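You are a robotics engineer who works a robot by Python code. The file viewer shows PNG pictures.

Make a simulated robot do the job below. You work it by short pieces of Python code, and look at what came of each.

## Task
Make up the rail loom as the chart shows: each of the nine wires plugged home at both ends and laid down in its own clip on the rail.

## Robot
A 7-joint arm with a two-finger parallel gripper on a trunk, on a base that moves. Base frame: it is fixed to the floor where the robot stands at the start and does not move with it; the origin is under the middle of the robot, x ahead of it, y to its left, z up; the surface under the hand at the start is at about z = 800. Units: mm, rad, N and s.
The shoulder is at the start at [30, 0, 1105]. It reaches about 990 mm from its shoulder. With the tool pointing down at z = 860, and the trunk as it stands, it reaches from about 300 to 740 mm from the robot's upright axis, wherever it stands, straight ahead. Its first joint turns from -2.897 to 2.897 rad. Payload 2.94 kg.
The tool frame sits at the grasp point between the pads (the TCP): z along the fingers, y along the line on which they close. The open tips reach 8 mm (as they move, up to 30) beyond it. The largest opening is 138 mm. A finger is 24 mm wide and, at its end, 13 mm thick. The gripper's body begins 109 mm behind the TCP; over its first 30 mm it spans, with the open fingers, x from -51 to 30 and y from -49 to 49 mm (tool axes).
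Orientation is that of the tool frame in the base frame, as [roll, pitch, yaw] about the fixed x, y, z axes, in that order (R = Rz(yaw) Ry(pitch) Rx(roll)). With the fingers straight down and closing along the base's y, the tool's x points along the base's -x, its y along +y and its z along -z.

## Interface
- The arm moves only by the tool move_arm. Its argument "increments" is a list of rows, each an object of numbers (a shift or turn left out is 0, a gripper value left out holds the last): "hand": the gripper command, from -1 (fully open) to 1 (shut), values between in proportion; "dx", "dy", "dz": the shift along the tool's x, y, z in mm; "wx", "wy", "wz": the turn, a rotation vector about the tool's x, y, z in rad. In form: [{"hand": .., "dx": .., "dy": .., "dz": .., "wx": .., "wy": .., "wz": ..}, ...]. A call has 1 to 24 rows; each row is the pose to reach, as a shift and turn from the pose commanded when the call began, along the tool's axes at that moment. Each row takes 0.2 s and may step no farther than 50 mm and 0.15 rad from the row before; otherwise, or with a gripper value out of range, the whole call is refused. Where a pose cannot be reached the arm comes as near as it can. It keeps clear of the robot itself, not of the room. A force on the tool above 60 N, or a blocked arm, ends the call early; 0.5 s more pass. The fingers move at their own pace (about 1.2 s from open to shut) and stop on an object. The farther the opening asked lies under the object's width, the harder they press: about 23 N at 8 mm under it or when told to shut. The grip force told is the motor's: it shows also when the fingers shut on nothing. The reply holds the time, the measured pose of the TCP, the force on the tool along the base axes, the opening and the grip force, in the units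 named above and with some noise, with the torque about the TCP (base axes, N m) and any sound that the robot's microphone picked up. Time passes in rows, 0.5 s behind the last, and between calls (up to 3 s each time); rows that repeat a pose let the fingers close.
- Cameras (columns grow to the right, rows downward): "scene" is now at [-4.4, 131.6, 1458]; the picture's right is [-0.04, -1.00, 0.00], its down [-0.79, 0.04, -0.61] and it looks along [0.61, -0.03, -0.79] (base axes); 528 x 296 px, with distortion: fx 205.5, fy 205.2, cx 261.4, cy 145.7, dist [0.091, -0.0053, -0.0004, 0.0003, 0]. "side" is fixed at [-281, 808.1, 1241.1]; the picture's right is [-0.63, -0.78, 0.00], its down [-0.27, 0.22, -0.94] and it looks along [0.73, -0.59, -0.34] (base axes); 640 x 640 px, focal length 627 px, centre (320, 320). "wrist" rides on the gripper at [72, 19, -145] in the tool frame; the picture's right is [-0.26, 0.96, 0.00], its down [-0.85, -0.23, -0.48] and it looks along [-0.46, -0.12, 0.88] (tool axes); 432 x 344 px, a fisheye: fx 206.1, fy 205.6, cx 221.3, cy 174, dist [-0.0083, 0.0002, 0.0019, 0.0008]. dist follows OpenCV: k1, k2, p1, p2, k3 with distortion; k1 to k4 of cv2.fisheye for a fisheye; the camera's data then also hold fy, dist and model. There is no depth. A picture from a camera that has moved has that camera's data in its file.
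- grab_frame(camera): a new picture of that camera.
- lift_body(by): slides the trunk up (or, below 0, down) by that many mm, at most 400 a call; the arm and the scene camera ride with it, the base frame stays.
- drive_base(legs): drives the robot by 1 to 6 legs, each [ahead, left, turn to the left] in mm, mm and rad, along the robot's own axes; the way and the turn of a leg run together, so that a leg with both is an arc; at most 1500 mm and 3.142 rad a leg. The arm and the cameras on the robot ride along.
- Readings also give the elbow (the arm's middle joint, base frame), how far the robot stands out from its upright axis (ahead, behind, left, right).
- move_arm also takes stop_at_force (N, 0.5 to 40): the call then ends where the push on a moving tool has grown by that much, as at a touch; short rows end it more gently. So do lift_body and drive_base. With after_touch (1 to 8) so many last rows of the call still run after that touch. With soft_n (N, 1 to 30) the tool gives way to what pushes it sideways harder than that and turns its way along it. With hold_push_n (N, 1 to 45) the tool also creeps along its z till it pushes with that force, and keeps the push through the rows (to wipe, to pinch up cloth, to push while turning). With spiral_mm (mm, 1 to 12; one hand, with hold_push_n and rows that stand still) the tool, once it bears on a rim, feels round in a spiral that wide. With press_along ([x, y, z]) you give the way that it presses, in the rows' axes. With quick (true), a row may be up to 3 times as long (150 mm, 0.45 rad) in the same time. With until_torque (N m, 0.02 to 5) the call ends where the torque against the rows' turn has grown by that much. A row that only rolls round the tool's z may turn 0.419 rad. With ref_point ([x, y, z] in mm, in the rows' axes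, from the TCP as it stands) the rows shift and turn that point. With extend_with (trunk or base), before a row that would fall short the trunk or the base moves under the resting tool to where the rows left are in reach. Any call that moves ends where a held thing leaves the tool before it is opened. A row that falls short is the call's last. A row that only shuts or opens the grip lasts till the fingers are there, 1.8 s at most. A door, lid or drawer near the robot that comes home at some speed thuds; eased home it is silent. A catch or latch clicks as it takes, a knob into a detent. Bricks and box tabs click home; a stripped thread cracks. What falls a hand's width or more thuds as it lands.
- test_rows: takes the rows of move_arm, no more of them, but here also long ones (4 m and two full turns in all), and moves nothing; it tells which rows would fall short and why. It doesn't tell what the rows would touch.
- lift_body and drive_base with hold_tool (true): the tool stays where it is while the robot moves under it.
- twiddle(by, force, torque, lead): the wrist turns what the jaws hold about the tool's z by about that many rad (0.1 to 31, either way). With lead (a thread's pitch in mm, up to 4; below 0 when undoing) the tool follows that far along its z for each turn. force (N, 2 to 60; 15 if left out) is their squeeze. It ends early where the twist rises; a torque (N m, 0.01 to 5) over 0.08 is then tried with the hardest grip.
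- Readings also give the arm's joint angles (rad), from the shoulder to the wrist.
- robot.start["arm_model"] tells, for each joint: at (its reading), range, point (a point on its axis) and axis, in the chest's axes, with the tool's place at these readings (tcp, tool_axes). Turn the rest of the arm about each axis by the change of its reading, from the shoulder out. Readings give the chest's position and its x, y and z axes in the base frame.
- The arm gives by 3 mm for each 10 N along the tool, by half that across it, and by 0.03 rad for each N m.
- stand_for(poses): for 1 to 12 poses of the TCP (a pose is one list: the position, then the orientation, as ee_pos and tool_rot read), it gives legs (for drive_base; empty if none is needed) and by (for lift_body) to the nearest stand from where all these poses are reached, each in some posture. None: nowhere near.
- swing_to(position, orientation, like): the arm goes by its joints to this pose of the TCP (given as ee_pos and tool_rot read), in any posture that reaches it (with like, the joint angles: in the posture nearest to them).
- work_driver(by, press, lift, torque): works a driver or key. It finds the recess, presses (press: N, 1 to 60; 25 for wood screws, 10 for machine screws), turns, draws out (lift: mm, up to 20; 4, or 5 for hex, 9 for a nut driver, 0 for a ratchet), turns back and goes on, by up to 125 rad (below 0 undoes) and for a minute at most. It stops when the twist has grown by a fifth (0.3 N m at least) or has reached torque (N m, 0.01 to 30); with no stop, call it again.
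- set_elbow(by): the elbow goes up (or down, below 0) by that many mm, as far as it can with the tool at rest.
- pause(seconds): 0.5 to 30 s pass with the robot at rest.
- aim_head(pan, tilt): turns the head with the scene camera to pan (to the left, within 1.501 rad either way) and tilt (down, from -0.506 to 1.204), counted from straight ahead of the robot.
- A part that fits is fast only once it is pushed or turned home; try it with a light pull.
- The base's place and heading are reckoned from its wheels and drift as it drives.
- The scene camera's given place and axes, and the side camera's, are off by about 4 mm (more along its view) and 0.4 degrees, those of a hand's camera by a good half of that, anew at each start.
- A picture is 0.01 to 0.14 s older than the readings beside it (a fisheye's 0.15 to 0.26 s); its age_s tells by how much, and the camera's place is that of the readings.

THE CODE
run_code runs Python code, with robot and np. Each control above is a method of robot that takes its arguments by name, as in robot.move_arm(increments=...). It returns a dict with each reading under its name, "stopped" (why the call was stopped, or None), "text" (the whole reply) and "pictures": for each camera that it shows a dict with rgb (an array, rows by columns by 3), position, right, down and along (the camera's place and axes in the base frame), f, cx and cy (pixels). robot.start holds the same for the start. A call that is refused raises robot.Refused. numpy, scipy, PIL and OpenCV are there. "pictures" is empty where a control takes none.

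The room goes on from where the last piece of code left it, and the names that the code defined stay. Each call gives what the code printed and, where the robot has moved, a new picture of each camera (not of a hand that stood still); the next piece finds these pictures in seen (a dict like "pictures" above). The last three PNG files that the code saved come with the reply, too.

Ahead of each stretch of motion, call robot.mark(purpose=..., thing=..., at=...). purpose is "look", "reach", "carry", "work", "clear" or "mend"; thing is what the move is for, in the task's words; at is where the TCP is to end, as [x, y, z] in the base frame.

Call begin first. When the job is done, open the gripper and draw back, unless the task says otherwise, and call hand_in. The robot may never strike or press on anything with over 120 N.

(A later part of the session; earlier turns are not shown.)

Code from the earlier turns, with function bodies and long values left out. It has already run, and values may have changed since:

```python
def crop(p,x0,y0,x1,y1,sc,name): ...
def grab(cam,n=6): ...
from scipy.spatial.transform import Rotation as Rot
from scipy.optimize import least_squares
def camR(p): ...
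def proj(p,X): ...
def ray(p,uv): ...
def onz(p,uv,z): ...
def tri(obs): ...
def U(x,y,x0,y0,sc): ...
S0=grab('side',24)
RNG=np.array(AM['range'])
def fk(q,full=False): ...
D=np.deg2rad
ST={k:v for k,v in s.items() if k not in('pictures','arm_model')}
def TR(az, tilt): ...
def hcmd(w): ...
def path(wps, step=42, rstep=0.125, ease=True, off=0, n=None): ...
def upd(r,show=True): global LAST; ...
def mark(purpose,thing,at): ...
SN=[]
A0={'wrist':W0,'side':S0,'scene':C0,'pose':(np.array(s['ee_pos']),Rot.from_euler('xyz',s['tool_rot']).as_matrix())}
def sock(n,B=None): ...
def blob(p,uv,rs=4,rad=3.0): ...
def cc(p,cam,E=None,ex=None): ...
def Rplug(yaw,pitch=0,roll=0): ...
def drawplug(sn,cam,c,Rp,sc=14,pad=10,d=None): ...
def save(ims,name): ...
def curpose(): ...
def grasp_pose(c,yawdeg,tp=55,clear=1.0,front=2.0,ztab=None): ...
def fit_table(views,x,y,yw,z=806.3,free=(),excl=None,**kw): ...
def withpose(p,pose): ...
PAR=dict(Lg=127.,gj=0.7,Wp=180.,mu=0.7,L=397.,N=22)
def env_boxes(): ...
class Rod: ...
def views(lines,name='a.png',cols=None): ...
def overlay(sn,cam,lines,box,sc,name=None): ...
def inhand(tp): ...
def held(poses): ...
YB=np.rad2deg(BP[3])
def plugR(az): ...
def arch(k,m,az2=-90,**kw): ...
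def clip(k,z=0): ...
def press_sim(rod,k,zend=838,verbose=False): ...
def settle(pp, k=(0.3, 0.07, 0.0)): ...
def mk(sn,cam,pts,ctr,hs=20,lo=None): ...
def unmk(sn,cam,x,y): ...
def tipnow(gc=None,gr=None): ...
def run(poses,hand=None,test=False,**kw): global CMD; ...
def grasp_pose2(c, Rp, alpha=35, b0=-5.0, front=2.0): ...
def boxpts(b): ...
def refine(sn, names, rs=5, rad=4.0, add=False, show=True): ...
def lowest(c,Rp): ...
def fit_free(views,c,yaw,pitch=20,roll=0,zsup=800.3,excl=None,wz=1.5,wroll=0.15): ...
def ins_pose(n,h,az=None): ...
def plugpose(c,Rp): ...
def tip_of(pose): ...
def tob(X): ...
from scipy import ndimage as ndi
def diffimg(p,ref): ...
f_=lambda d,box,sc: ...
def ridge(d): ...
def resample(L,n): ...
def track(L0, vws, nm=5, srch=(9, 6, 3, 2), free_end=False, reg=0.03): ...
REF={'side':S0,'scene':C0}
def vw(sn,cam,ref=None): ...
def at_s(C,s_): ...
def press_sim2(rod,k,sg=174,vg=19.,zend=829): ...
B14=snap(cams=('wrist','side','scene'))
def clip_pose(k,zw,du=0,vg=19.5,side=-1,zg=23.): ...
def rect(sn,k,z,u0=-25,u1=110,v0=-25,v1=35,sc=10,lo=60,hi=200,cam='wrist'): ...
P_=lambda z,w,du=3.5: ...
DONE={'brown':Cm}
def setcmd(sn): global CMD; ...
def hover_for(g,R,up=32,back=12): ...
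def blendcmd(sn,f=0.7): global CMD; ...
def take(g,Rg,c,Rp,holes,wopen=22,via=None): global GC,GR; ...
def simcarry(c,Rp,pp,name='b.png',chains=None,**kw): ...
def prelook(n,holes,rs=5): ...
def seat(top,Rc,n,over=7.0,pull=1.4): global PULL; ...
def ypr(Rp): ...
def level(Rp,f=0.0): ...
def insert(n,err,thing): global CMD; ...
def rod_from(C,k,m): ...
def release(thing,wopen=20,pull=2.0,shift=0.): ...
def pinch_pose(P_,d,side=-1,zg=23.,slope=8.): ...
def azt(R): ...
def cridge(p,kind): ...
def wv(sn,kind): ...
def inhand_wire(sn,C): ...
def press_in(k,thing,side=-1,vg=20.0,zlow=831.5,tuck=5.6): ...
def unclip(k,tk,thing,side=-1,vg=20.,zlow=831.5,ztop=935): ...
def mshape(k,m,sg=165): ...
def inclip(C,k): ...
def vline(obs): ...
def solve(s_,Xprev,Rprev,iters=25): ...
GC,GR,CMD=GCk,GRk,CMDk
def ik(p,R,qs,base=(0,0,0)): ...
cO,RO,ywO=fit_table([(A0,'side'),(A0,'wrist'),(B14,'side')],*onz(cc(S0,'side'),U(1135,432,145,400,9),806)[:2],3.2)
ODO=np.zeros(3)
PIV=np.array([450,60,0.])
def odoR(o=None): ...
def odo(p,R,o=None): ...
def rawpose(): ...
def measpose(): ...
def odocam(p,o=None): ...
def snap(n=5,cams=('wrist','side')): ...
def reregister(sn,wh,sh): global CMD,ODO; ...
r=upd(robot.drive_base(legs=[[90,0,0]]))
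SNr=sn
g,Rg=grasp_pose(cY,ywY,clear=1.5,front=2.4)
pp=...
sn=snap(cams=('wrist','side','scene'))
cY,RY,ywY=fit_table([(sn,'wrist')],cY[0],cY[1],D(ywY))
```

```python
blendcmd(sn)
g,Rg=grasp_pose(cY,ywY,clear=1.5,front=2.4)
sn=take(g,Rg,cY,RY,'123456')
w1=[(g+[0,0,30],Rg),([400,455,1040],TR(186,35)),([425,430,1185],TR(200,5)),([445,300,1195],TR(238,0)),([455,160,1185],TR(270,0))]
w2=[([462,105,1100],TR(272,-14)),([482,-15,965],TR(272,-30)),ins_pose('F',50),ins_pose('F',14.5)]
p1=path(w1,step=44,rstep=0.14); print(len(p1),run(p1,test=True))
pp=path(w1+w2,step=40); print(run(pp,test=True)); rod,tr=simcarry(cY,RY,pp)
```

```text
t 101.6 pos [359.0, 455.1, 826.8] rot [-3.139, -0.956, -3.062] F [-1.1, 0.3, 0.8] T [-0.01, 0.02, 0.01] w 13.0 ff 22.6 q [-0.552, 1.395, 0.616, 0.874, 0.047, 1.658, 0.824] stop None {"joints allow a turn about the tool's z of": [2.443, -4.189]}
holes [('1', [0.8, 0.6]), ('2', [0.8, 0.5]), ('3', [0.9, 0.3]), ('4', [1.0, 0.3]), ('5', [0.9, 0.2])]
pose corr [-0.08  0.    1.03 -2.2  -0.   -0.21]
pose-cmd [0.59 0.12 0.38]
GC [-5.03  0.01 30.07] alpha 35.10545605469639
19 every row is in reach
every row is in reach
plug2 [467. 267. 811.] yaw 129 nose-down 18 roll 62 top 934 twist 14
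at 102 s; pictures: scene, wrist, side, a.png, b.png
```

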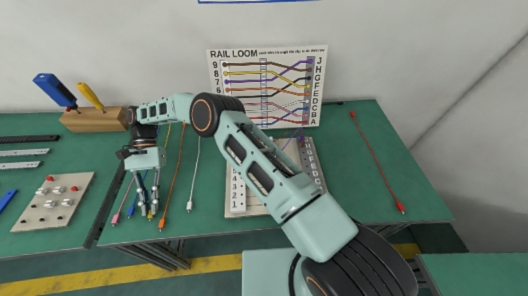

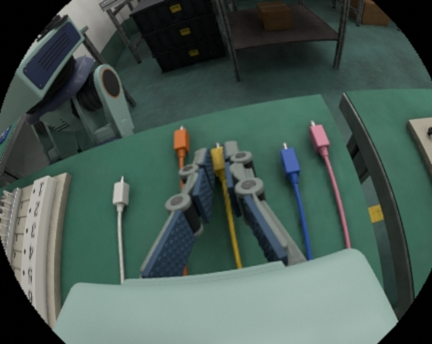

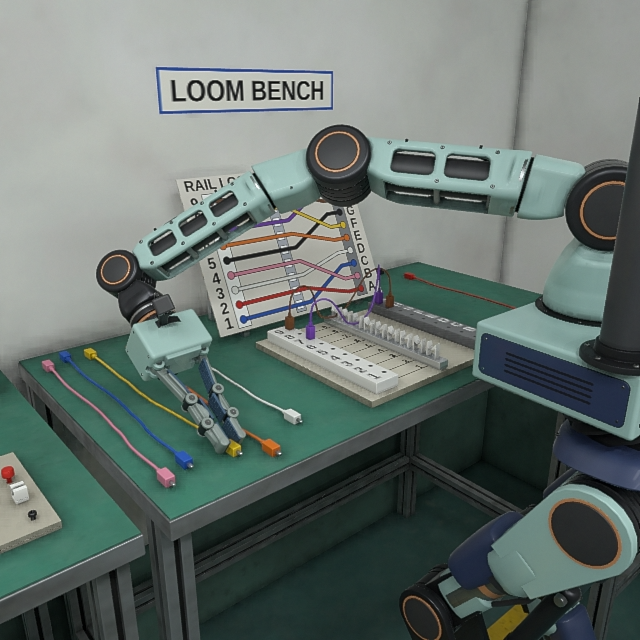

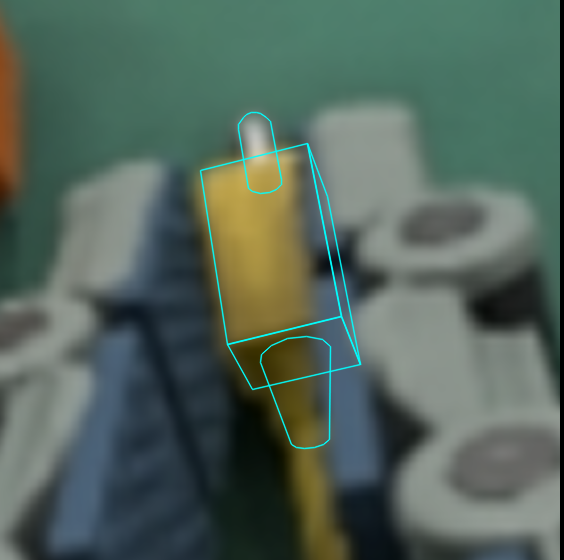

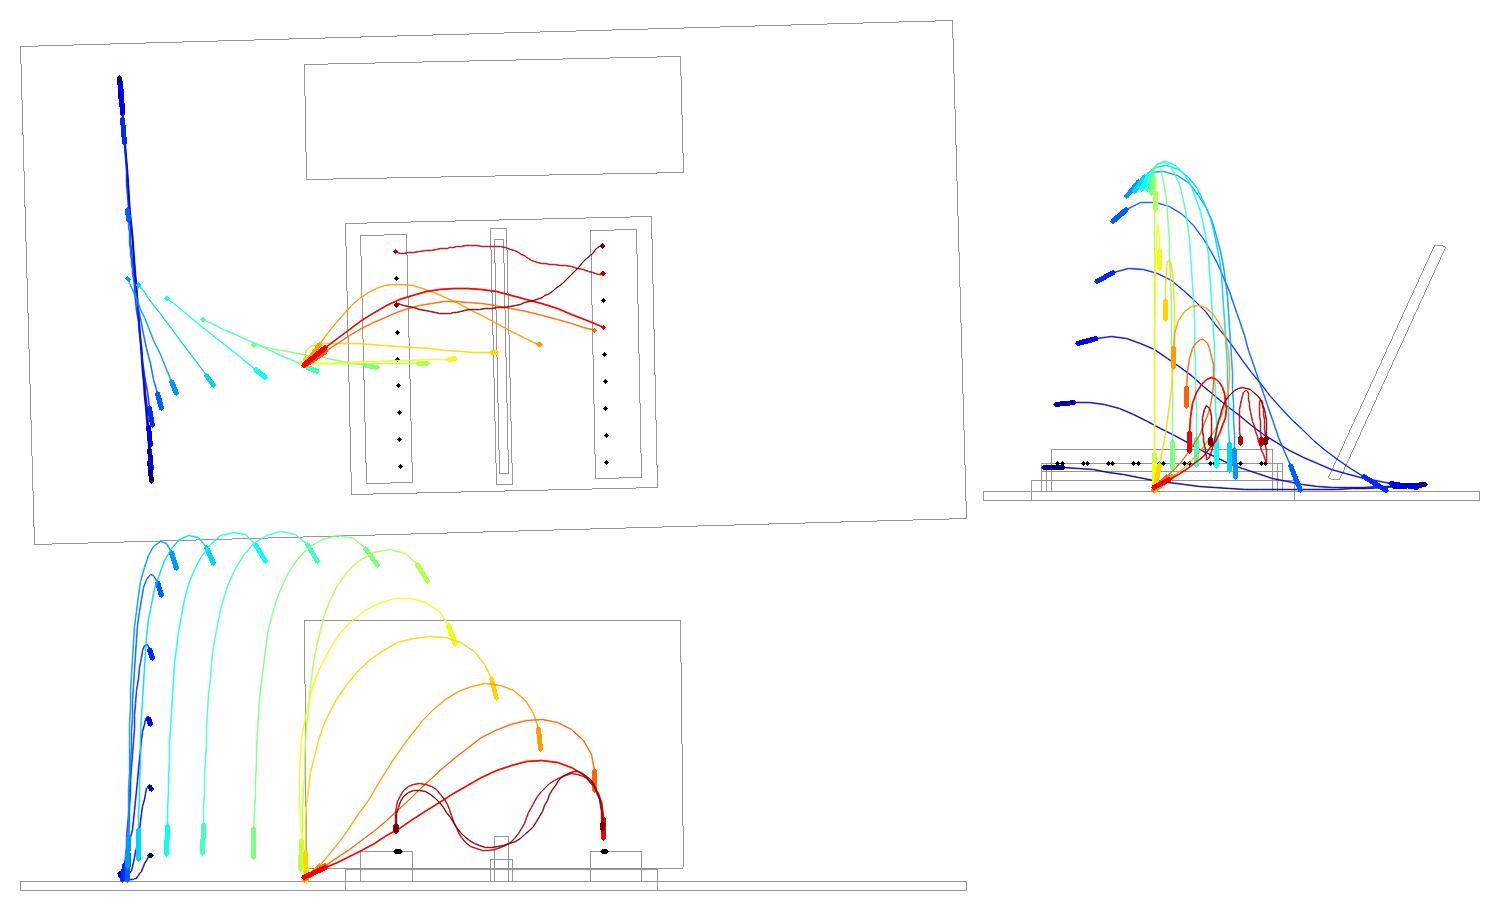

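```python
GC=np.array([-5.0,0.3,29.3])
def lay_wps(n,xf,yf,side=1):
    # hang with the free plug over (xf,yf), then lay the wire out along an arc to socket n; side=+1: free plug on the left
    S_=sock(n); t=np.array([xf,yf,0])-S_*[1,1,0]; dist=np.linalg.norm(t); t/=dist; az=np.rad2deg(np.arctan2(-t[1],-t[0])); azf=(-90*side+YB); az=azf+((az-azf+180)%360-180)
    F=np.array([xf,yf,800.]); P_=lambda d,z,nd,a: plugpose(F-t*d+[0,0,z],Rplug(D(a),D(nd)))
    hang=P_(128,352,55,az)
    return hang,[P_(185,318,55,az),P_(262,238,58,az),P_(dist-28,150,72,(az+azf)/2),ins_pose(n,48),ins_pose(n,14.5)]
hang,w2=lay_wps('F',445,308)
w1=[(g+[0,0,30],Rg),([400,455,1040],TR(186,35)),([425,430,1185],TR(200,5)),([445,310,1195],TR(240,0)),hang]
print(hang[0],azt(hang[1]))
pp=path(w1+w2,step=40); print(run(pp,test=True)); rod,tr=simcarry(cY,RY,pp)
```

```text
[ 464.09  176.32 1181.29] (np.float64(-81.88176719210242), np.float64(-0.10545605469638474))
every row is in reach
plug2 [453. 268. 811.] yaw 110 nose-down 27 roll 6 top 947 twist -8
at 102 s; pictures: scene, wrist, side, b.png
```

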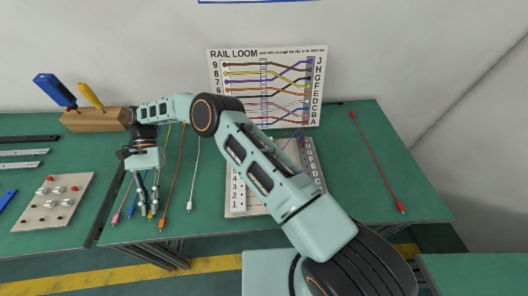

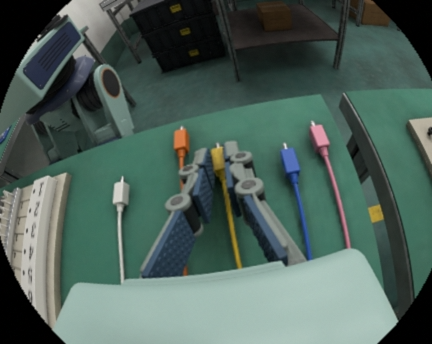

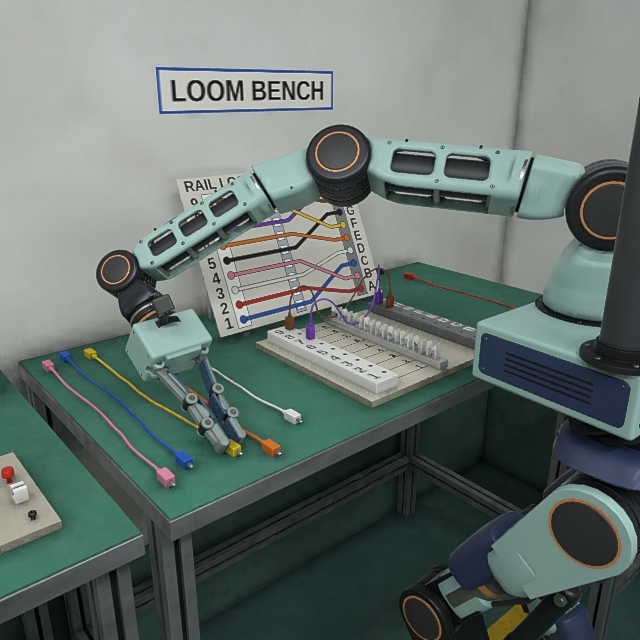

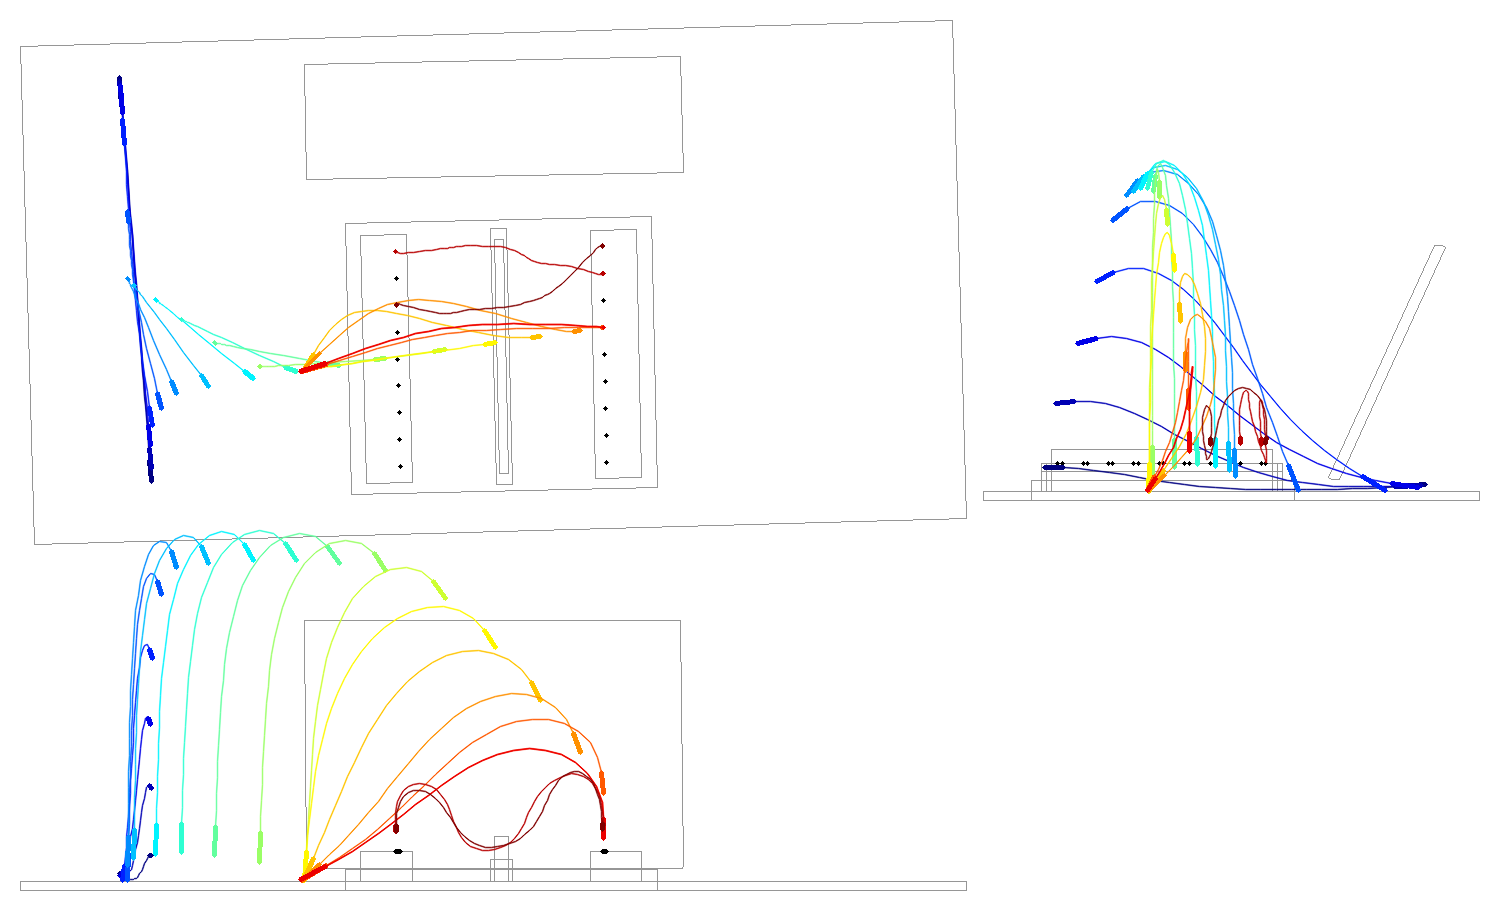

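```python
mark('carry','yellow wire plug to socket F',ins_pose('F',0)[0])
p1=settle(path(w1,step=42,rstep=0.13),(0.5,0.15,0.0)); print(len(p1))
run(p1,hand=1.0)
sn=snap(cams=('wrist','side','scene'))
crop(sn['side'],150,0,450,440,3,'a.png')
```

```text
24
t 107.3 pos [465.3, 177.1, 1178.1] rot [3.135, 0.002, -1.432] F [-1.1, 0.7, -0.7] T [0.01, 0.05, -0.01] w 13.0 ff 22.7 q [0.923, 0.328, 1.689, 1.698, -0.323, 1.491, -0.909] stop None {"joints allow a turn about the tool's z of": [4.189, -2.618]}
at 109 s; pictures: scene, wrist, side, a.png
```

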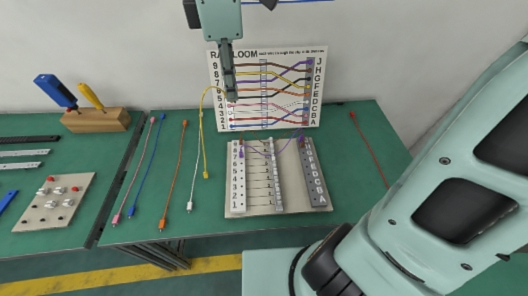

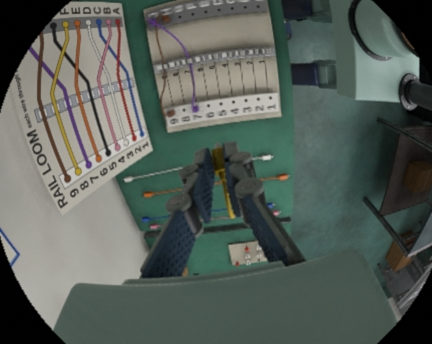

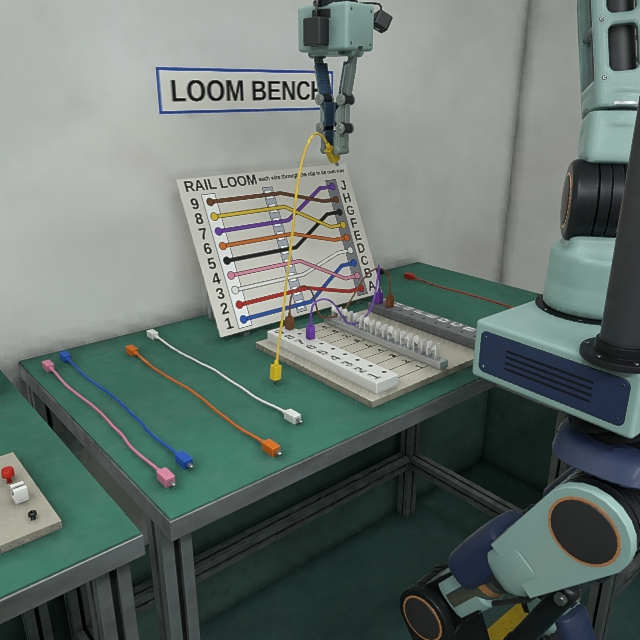

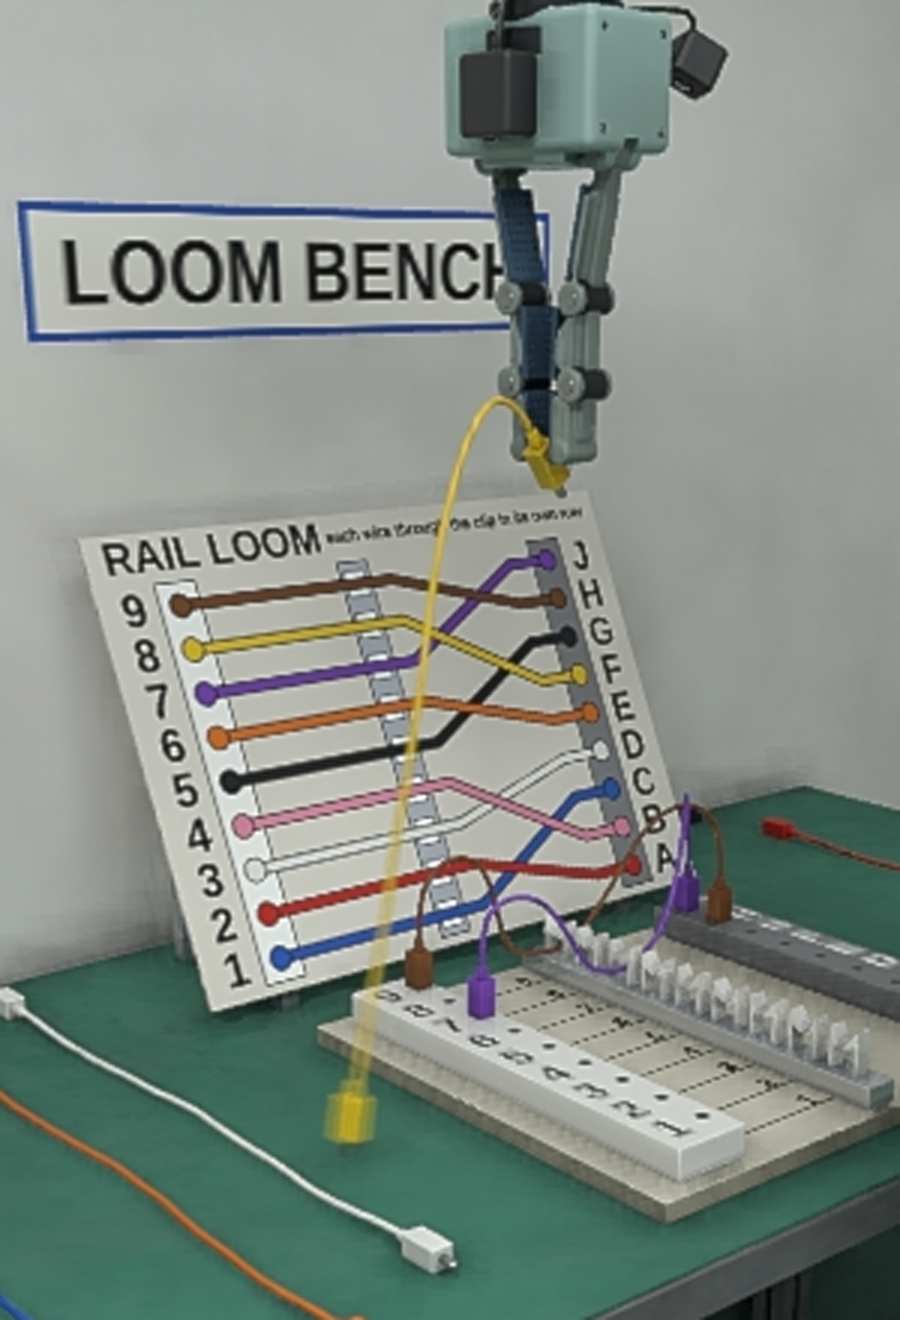

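```python
X,e=tri([(cc(sn['side'],'side'),U(350,1117,150,0,3)),(cc(sn['scene'],'scene'),np.array([205.3,174.5]))]); print(X,e,held([sn['pose']])[0][0])
def hangrod(pose,**kw):
    c_,R_=held([pose])[0]; y,p,_=ypr(R_); rod=Rod(c_,Rplug(D(y),D(10)),**kw); rod.boxes=[]
    for i in range(50): rod.step()
    rod.follow([(c_,R_)])
    for i in range(15): rod.step()
    rod.boxes=env_boxes(); return rod
L=[]
for kw in (dict(),dict(Lg=110),dict(Lg=122,Wp=300),dict(ky=1/70,h=0.8)):
    rod=hangrod(sn['pose'],**kw); print(kw,rod.info()); L.append(rod.line())
save([overlay(sn,'side',[l],(240,110,360,400),3) for l in L],'a.png')
```

```text
[466.09 307.21 823.44] [ 1.03  0.72 -1.54 -2.32] [ 463.71  180.96 1148.81]
Traceback (most recent call last):
  File "code21", line 84, in step
    s_.solve(X,Rv,iters)
    ~~~~~~~~^^^^^^^^^^^^
  File "code65", line 18, in solve
    E,X,th,Rq,d,n,pen,dx,dt,sl=ev(s_.R,Nf)
                               ~~^^^^^^^^^
  File "code65", line 10, in ev
    d,n=s_.dist(X); pen=np.maximum(-d,0); dx=X-Xprev; m=n if nn is None else nn; dt=dx-m*(dx*m).sum(1)[:,None]; sl=np.sqrt((dt*dt).sum(1)+0.04)
        ~~~~~~~^^^
  File "code21", line 47, in dist
    d=np.array([a for a,b in ds]); j=d.argmin(0); i=np.arange(len(X)); return d[j,i]-s_.rad,np.array([b for a,b in ds])[j,i]
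                                     ~~~~~~~~^^^
ValueError: attempt to get argmin of an empty sequence
at 109 s; pictures: none, as the robot has not moved
```

```python
def yblob(p,uv,r=9):
    a=p['rgb'].astype(float); x,y=int(uv[0]),int(uv[1]); w=a[y-r:y+r+1,x-r:x+r+1]; m=np.clip((w[...,0]+w[...,1])/2-w[...,2]-50,0,None); m=ndi.grey_opening(m,size=(3,3))**2
    yy,xx=np.mgrid[-r:r+1,-r:r+1]; return np.array([x+(m*xx).sum()/m.sum(),y+(m*yy).sum()/m.sum()])
for i in range(3):
    a1=robot.grab_frame(camera='side')['pictures']['side']; a2=robot.grab_frame(camera='scene')['pictures']['scene']
    print(tri([(cc(a1,'side'),yblob(a1,(270,373),14)),(cc(odocam(a2),'scene'),yblob(a2,(205,175),7))]))
def hangrod(pose,**kw):
    c_,R_=held([pose])[0]; y,p,_=ypr(R_); rod=Rod(c_,Rplug(D(y),D(10)),**kw); rod.boxes=[(np.zeros(3),np.eye(3),np.ones(3))]
    for i in range(50): rod.step()
    rod.follow([(c_,R_)])
    for i in range(15): rod.step()
    rod.boxes=env_boxes(); return rod
L=[]
for kw in (dict(),dict(Lg=110),dict(Lg=122,Wp=300),dict(ky=1/70,h=0.8)):
    rod=hangrod(sn['pose'],**kw); print(kw,rod.info()); L.append(rod.line())
save([overlay(sn,'side',[l],(240,110,360,400),3) for l in L],'a.png')
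```

```text
code74:4: RuntimeWarning: invalid value encountered in scalar divide
  yy,xx=np.mgrid[-r:r+1,-r:r+1]; return np.array([x+(m*xx).sum()/m.sum(),y+(m*yy).sum()/m.sum()])
Traceback (most recent call last):
  File "code74", line 7, in <module>
    print(tri([(cc(a1,'side'),yblob(a1,(270,373),14)),(cc(odocam(a2),'scene'),yblob(a2,(205,175),7))]))
          ~~~^^^^^^^^^^^^^^^^^^^^^^^^^^^^^^^^^^^^^^^^^^^^^^^^^^^^^^^^^^^^^^^^^^^^^^^^^^^^^^^^^^^^^^^^^
  File "code3", line 47, in tri
    X=least_squares(f,X).x
      ~~~~~~~~~~~~~^^^^^
ValueError: Initial guess is outside of provided bounds
at 111 s; pictures: none, as the robot has not moved
```

```python
def yblob(p,uv,r=9):
    a=p['rgb'].astype(float); x,y=int(uv[0]),int(uv[1]); w=a[y-r:y+r+1,x-r:x+r+1]; m=(w[...,0]+w[...,1])/2-w[...,2]; m=ndi.grey_opening(m,size=(3,3)); m=np.clip(m-(m.max()+np.median(m))/2,0,None)
    yy,xx=np.mgrid[-r:r+1,-r:r+1]; return np.array([x+(m*xx).sum()/m.sum(),y+(m*yy).sum()/m.sum()])
for i in range(2):
    a1=robot.grab_frame(camera='side')['pictures']['side']; a2=robot.grab_frame(camera='scene')['pictures']['scene']
    print(tri([(cc(a1,'side'),yblob(a1,(270,373),14)),(cc(odocam(a2),'scene'),yblob(a2,(205,175),7))]))
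def hangrod(pose,**kw):
    c_,R_=held([pose])[0]; y,p,_=ypr(R_); rod=Rod(c_,Rplug(D(y),D(10)),**kw); rod.boxes=[(np.zeros(3),np.eye(3),np.ones(3))]
    for i in range(50): rod.step()
    rod.follow([(c_,R_)])
    for i in range(15): rod.step()
    rod.boxes=env_boxes(); return rod
L=[]
for kw in (dict(),dict(Lg=110),dict(Lg=122,Wp=300),dict(ky=1/70,h=0.8)):
    rod=hangrod(sn['pose'],**kw); print(kw,rod.info()); L.append(rod.line())
save([overlay({'side':a1},'side',[l],(240,110,360,400),3) for l in L],'a.png')
```

```text
(array([459.66, 280.91, 839.62]), array([ 0.78,  0.53, -1.14, -1.7 ]))
(array([459.41, 280.91, 839.75]), array([ 0.79,  0.54, -1.15, -1.73]))
{} plug2 [447. 312. 836.] yaw 97 nose-down 88 roll 1 top 1173 twist -0
{'Lg': 110} plug2 [449. 292. 822.] yaw 97 nose-down 89 roll 1 top 1170 twist -0
{'Lg': 122, 'Wp': 300} plug2 [449. 293. 824.] yaw 97 nose-down 89 roll 1 top 1170 twist -0
{'ky': 0.014285714285714285, 'h': 0.8} plug2 [450. 282. 799.] yaw 98 nose-down 89 roll 0 top 1164 twist -0
at 111 s; pictures: a.png
```

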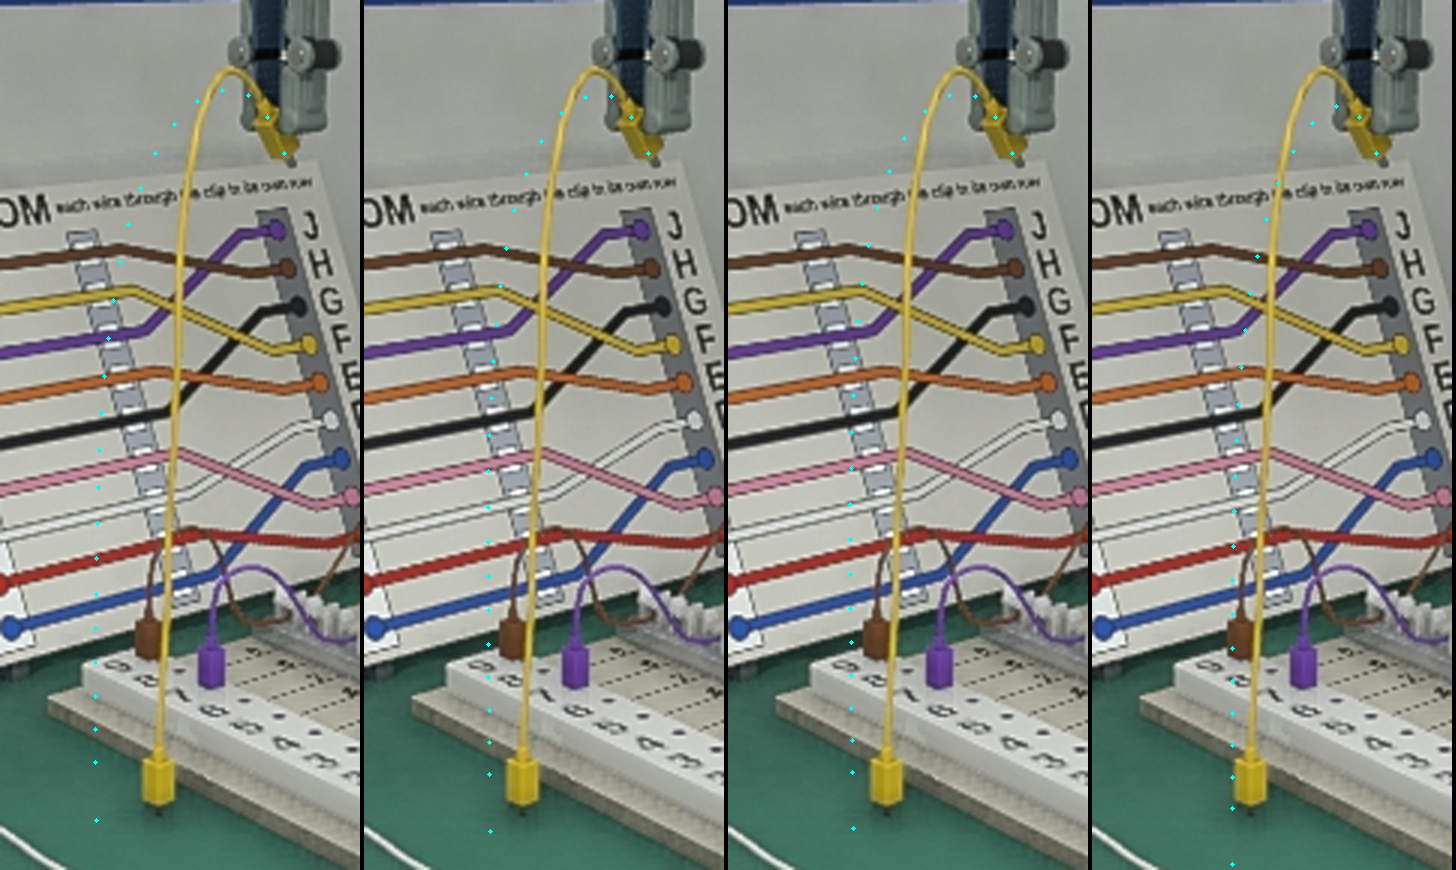

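```python
sd=cc(a1,'side'); d=ray(sd,yblob(a1,(270,373),14))[0]
for x in (440,450,460): print(sd['position']+d*(x-sd['position'][0])/d[0])
L=[]
for kw in (dict(ke=60,Lg=110,L=397),dict(ke=60,Lg=122,ky=1/70,h=0.7),dict(ke=60,Lg=122,ky=1/60,h=0.9),dict(ke=60,Lg=105,Wp=200)):
    rod=hangrod(sn['pose'],**kw); print(kw,rod.info()); L.append(rod.line())
save([overlay({'side':a1},'side',[l],(240,110,360,400),3) for l in L],'a.png')
def arc_wps(n,T,side=1,az0=None):
    S_=sock(n); t=np.array([T[0],T[1],0])-S_*[1,1,0]; dist=np.linalg.norm(t); t/=dist; az=np.rad2deg(np.arctan2(-t[1],-t[0])); azf=(-90*side+YB); az=azf+((az-azf+180)%360-180)
    F=np.array([T[0],T[1],800.]); P_=lambda d,z,nd,a: plugpose(F-t*d+[0,0,z],Rplug(D(a),D(nd)))
    return P_(100,349,55,az),[P_(106,326,55,az),P_(187,303,60,az),P_(263,240,68,az),P_(min(320,dist-10),150,80,(az+azf)/2),ins_pose(n,48),ins_pose(n,14.5)]
_,w2=arc_wps('F',(452,282)); pp=path(w2,step=36)
rod=hangrod(sn['pose'],ke=60,Lg=122,ky=1/70,h=0.7); rod.chains=list(DONE.values()); tr=[]; rod.follow(held(pp),ds=6,tr=tr); print(rod.info()); views(tr+rod.chains,'b.png')
```

```text
[440.   296.14 851.64]
[450.   289.07 846.21]
[460.   282.   840.79]
{'ke': 60, 'Lg': 110, 'L': 397} plug2 [449. 297. 840.] yaw 97 nose-down 89 roll 1 top 1179 twist -0
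{'ke': 60, 'Lg': 122, 'ky': 0.014285714285714285, 'h': 0.7} plug2 [448. 295. 826.] yaw 98 nose-down 89 roll 0 top 1174 twist -0
{'ke': 60, 'Lg': 122, 'ky': 0.016666666666666666, 'h': 0.9} plug2 [450. 284. 813.] yaw 98 nose-down 89 roll 0 top 1173 twist -0
{'ke': 60, 'Lg': 105, 'Wp': 200} plug2 [450. 283. 831.] yaw 97 nose-down 90 roll 1 top 1177 twist -0
plug2 [454. 290. 809.] yaw 119 nose-down 13 roll 12 top 920 twist -14
at 111 s; pictures: a.png, b.png
```

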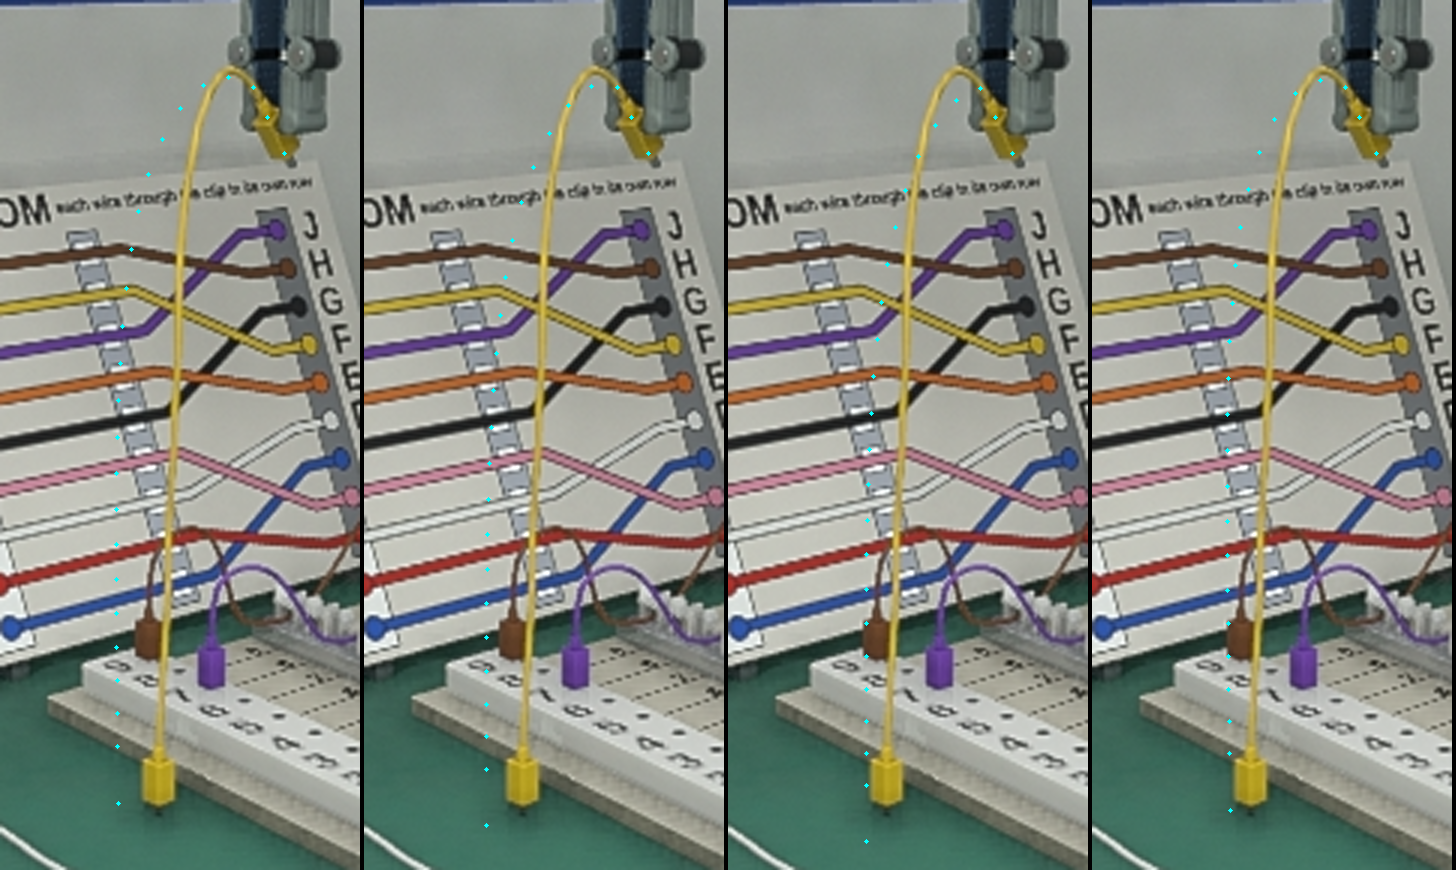

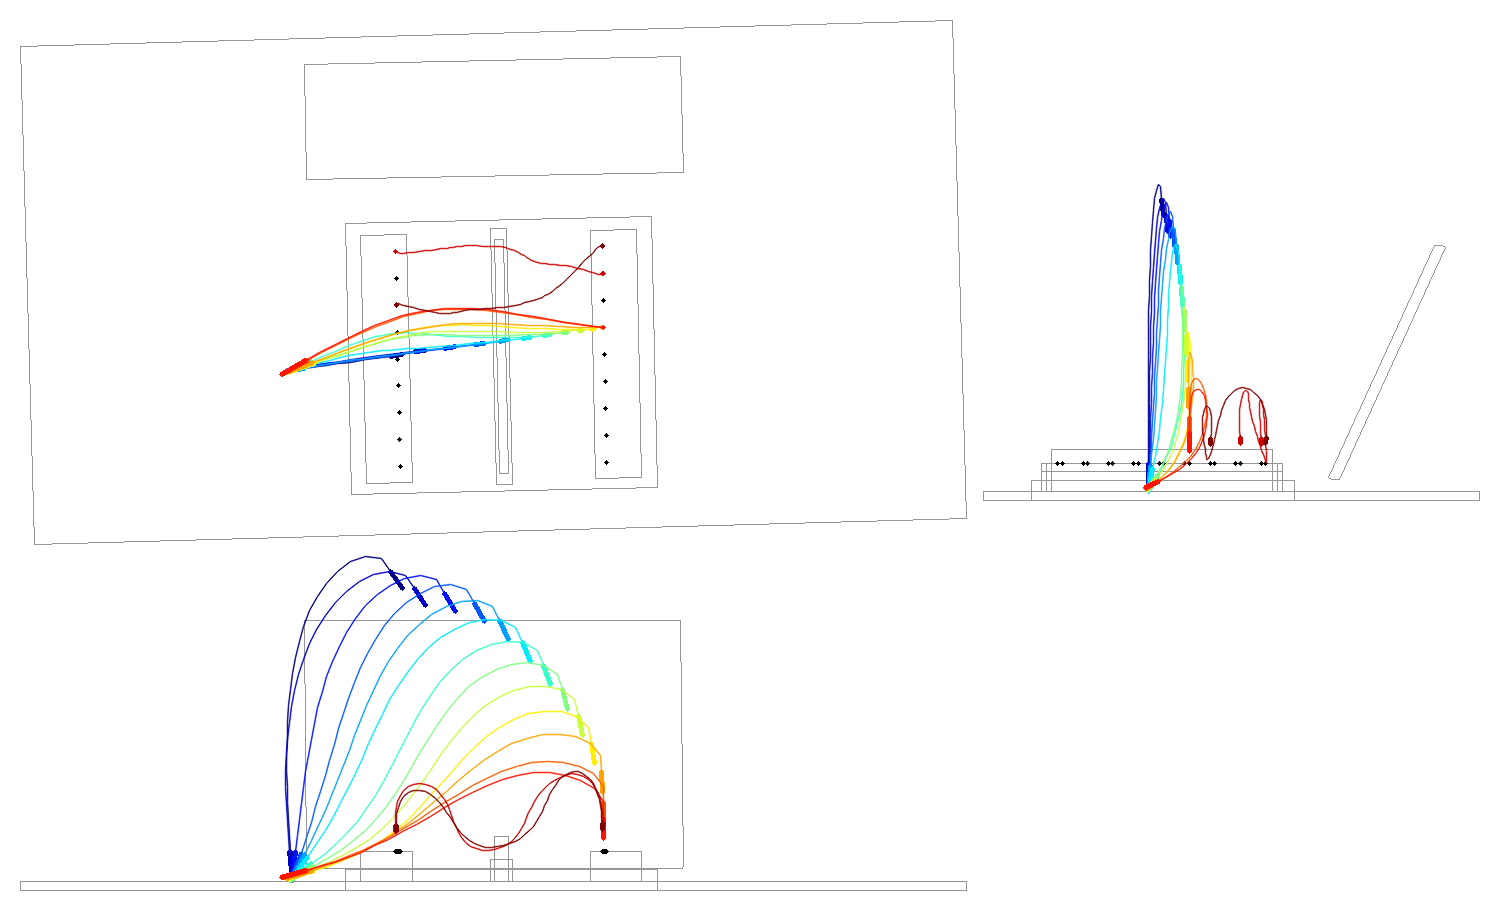

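```python
def arc_wps(n,T,side=1):
    S_=sock(n); t=np.array([T[0],T[1],0])-S_*[1,1,0]; dist=np.linalg.norm(t); t/=dist; az=np.rad2deg(np.arctan2(-t[1],-t[0])); azf=(-90*side+YB); az=azf+((az-azf+180)%360-180)
    F=np.array([T[0],T[1],800.]); P_=lambda d,z,nd,a: plugpose(F-t*d+[0,0,z],Rplug(D(a),D(nd)))
    return P_(104,347,55,az),[P_(108,323,55,az),P_(190,304,60,az),P_(268,243,68,az),P_(min(327,dist-10),155,80,(az+azf)/2),ins_pose(n,48),ins_pose(n,14.5)]
_,w2=arc_wps('F',(436,294))
pp=path(w2[:1],step=12,ease=False); c_=CMD; CMD=pp[-1]; pp+=settle(path(w2[1:],step=34),(0.3,0.05,0,0)); CMD=c_
print(len(pp),run(pp,test=True)); run(pp,hand=1.0)
sn,err=prelook('F','BCDEFG')
crop(sn['side'],200,220,480,420,5,'b.png')
```

```text
20 every row is in reach
t 115.3 pos [498.0, -70.3, 876.6] rot [3.14, 0.613, -1.547] F [0.0, -0.5, -0.3] T [-0.03, 0.01, 0.05] w 13.0 ff 23.5 q [1.463, 1.225, 1.309, 1.988, -0.684, 1.037, -1.454] stop None {"joints allow a turn about the tool's z of": [5.585, -1.92]}
holes [('E', [-1.0, -0.4]), ('F', [-0.8, 0.5]), ('G', [-0.8, -0.6])]
pose corr [-0.83 -0.03  0.44  0.07 -0.25  0.38]
tip-sock seen [-0.35  0.51  2.11] cmd [0.  0.  4.5] read [0.48 0.54 1.67]
at 115 s; pictures: scene, wrist, side, a.png, b.png
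```

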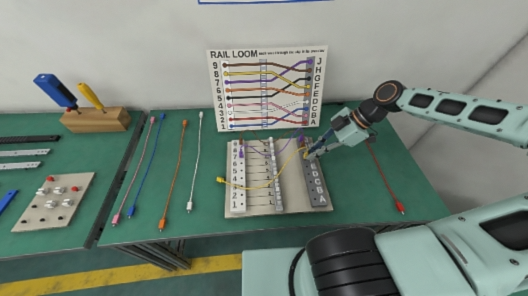

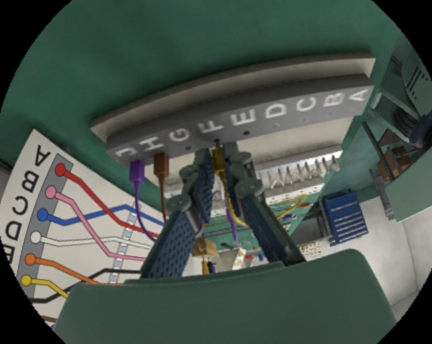

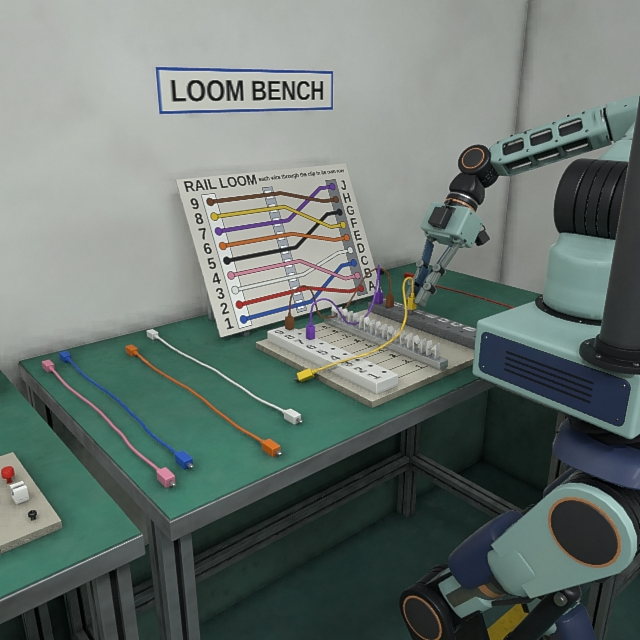

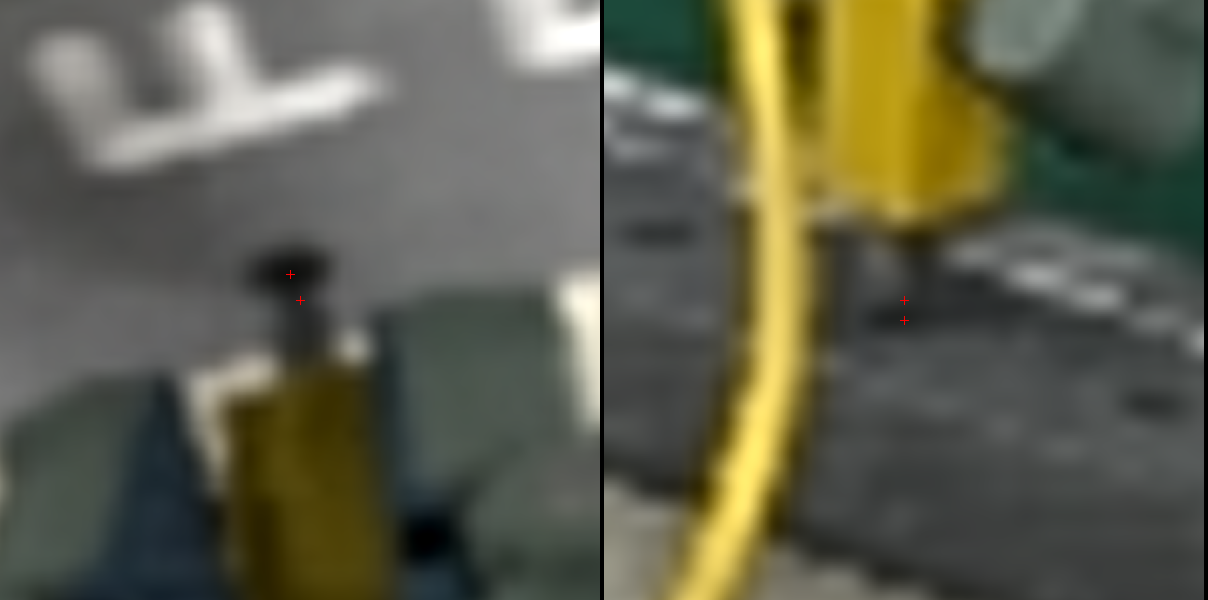

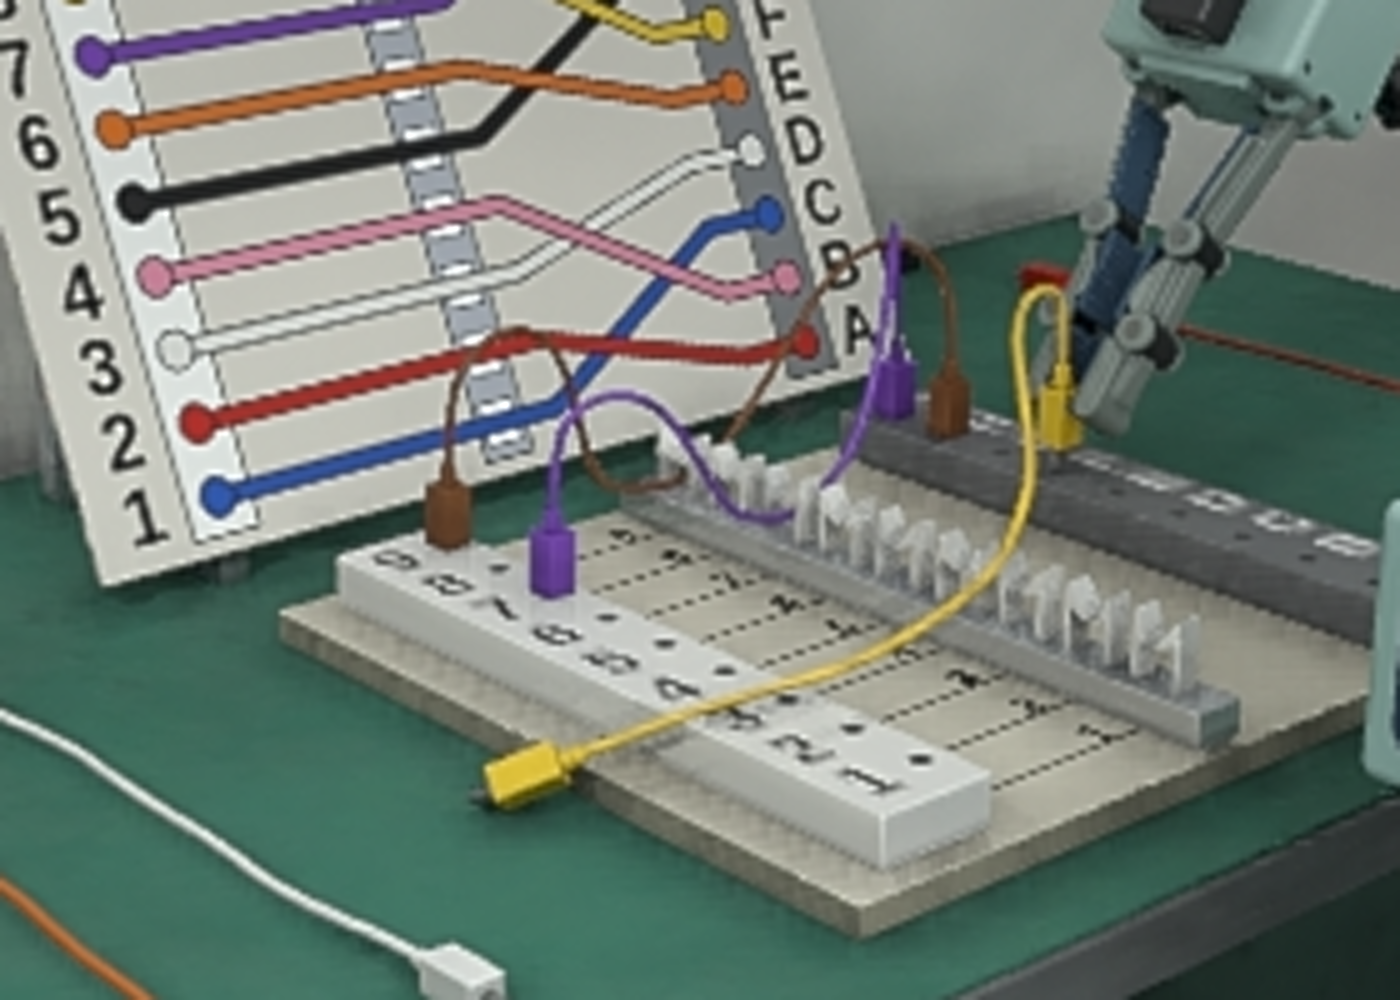

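```python
def seat(top,Rc,n,over=7.0,pull=1.6):
    r=run([(top+[0,0,h],Rc) for h in (-8,-12,-15,-10-over,-10-over)],hand=1.0)
    if r.get('heard') and 'snap' in r['heard']:
        F=r['ft_force']; zs=-10-over+0.43*F[2]
        r=run([(top+[0,0,h],Rc) for h in (-12,zs+pull,zs+pull,zs+pull)],hand=1.0); print('zs',zs); return r['ft_force'][2]<-1.0
    print('NO SNAP'); return False
top,Rc,ok=insert('F',[-0.4,-0.2,2.4],'yellow wire plug into socket F')
if ok: print(seat(top,Rc,'F'))
sn=snap(cams=('side','scene','wrist')); SNP=sn
X,e=tri([(cc(sn['side'],'side'),yblob(sn['side'],(305,375),10)),(cc(sn['scene'],'scene'),yblob(sn['scene'],(220,180),5))]); print(X,e)
cf,Rf=fit_free([(sn,'side'),(sn,'scene')],X,70,22,wroll=0.3)
save([drawplug(sn,'side',cf,Rf),drawplug(sn,'scene',cf,Rf)],'a.png')
```

```text
t 116.6 pos [498.2, -71.1, 871.5] rot [3.135, 0.616, -1.548] F [-2.7, -0.4, 4.3] T [0.08, 0.1, 0.01] w 13.0 ff 23.2 q [1.454, 1.234, 1.297, 1.979, -0.689, 1.037, -1.461] stop None {"joints allow a turn about the tool's z of": [5.76, -1.92]}
depth (read) 2.7
[439.92 252.47 815.25] [ 0.15  0.09 -0.22 -0.32]
plug [440.69 252.28 813.65] yaw 50.8 pitch 24.2 roll 38.4 low 801.2 rms 6.3
at 117 s; pictures: scene, wrist, side, a.png
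```

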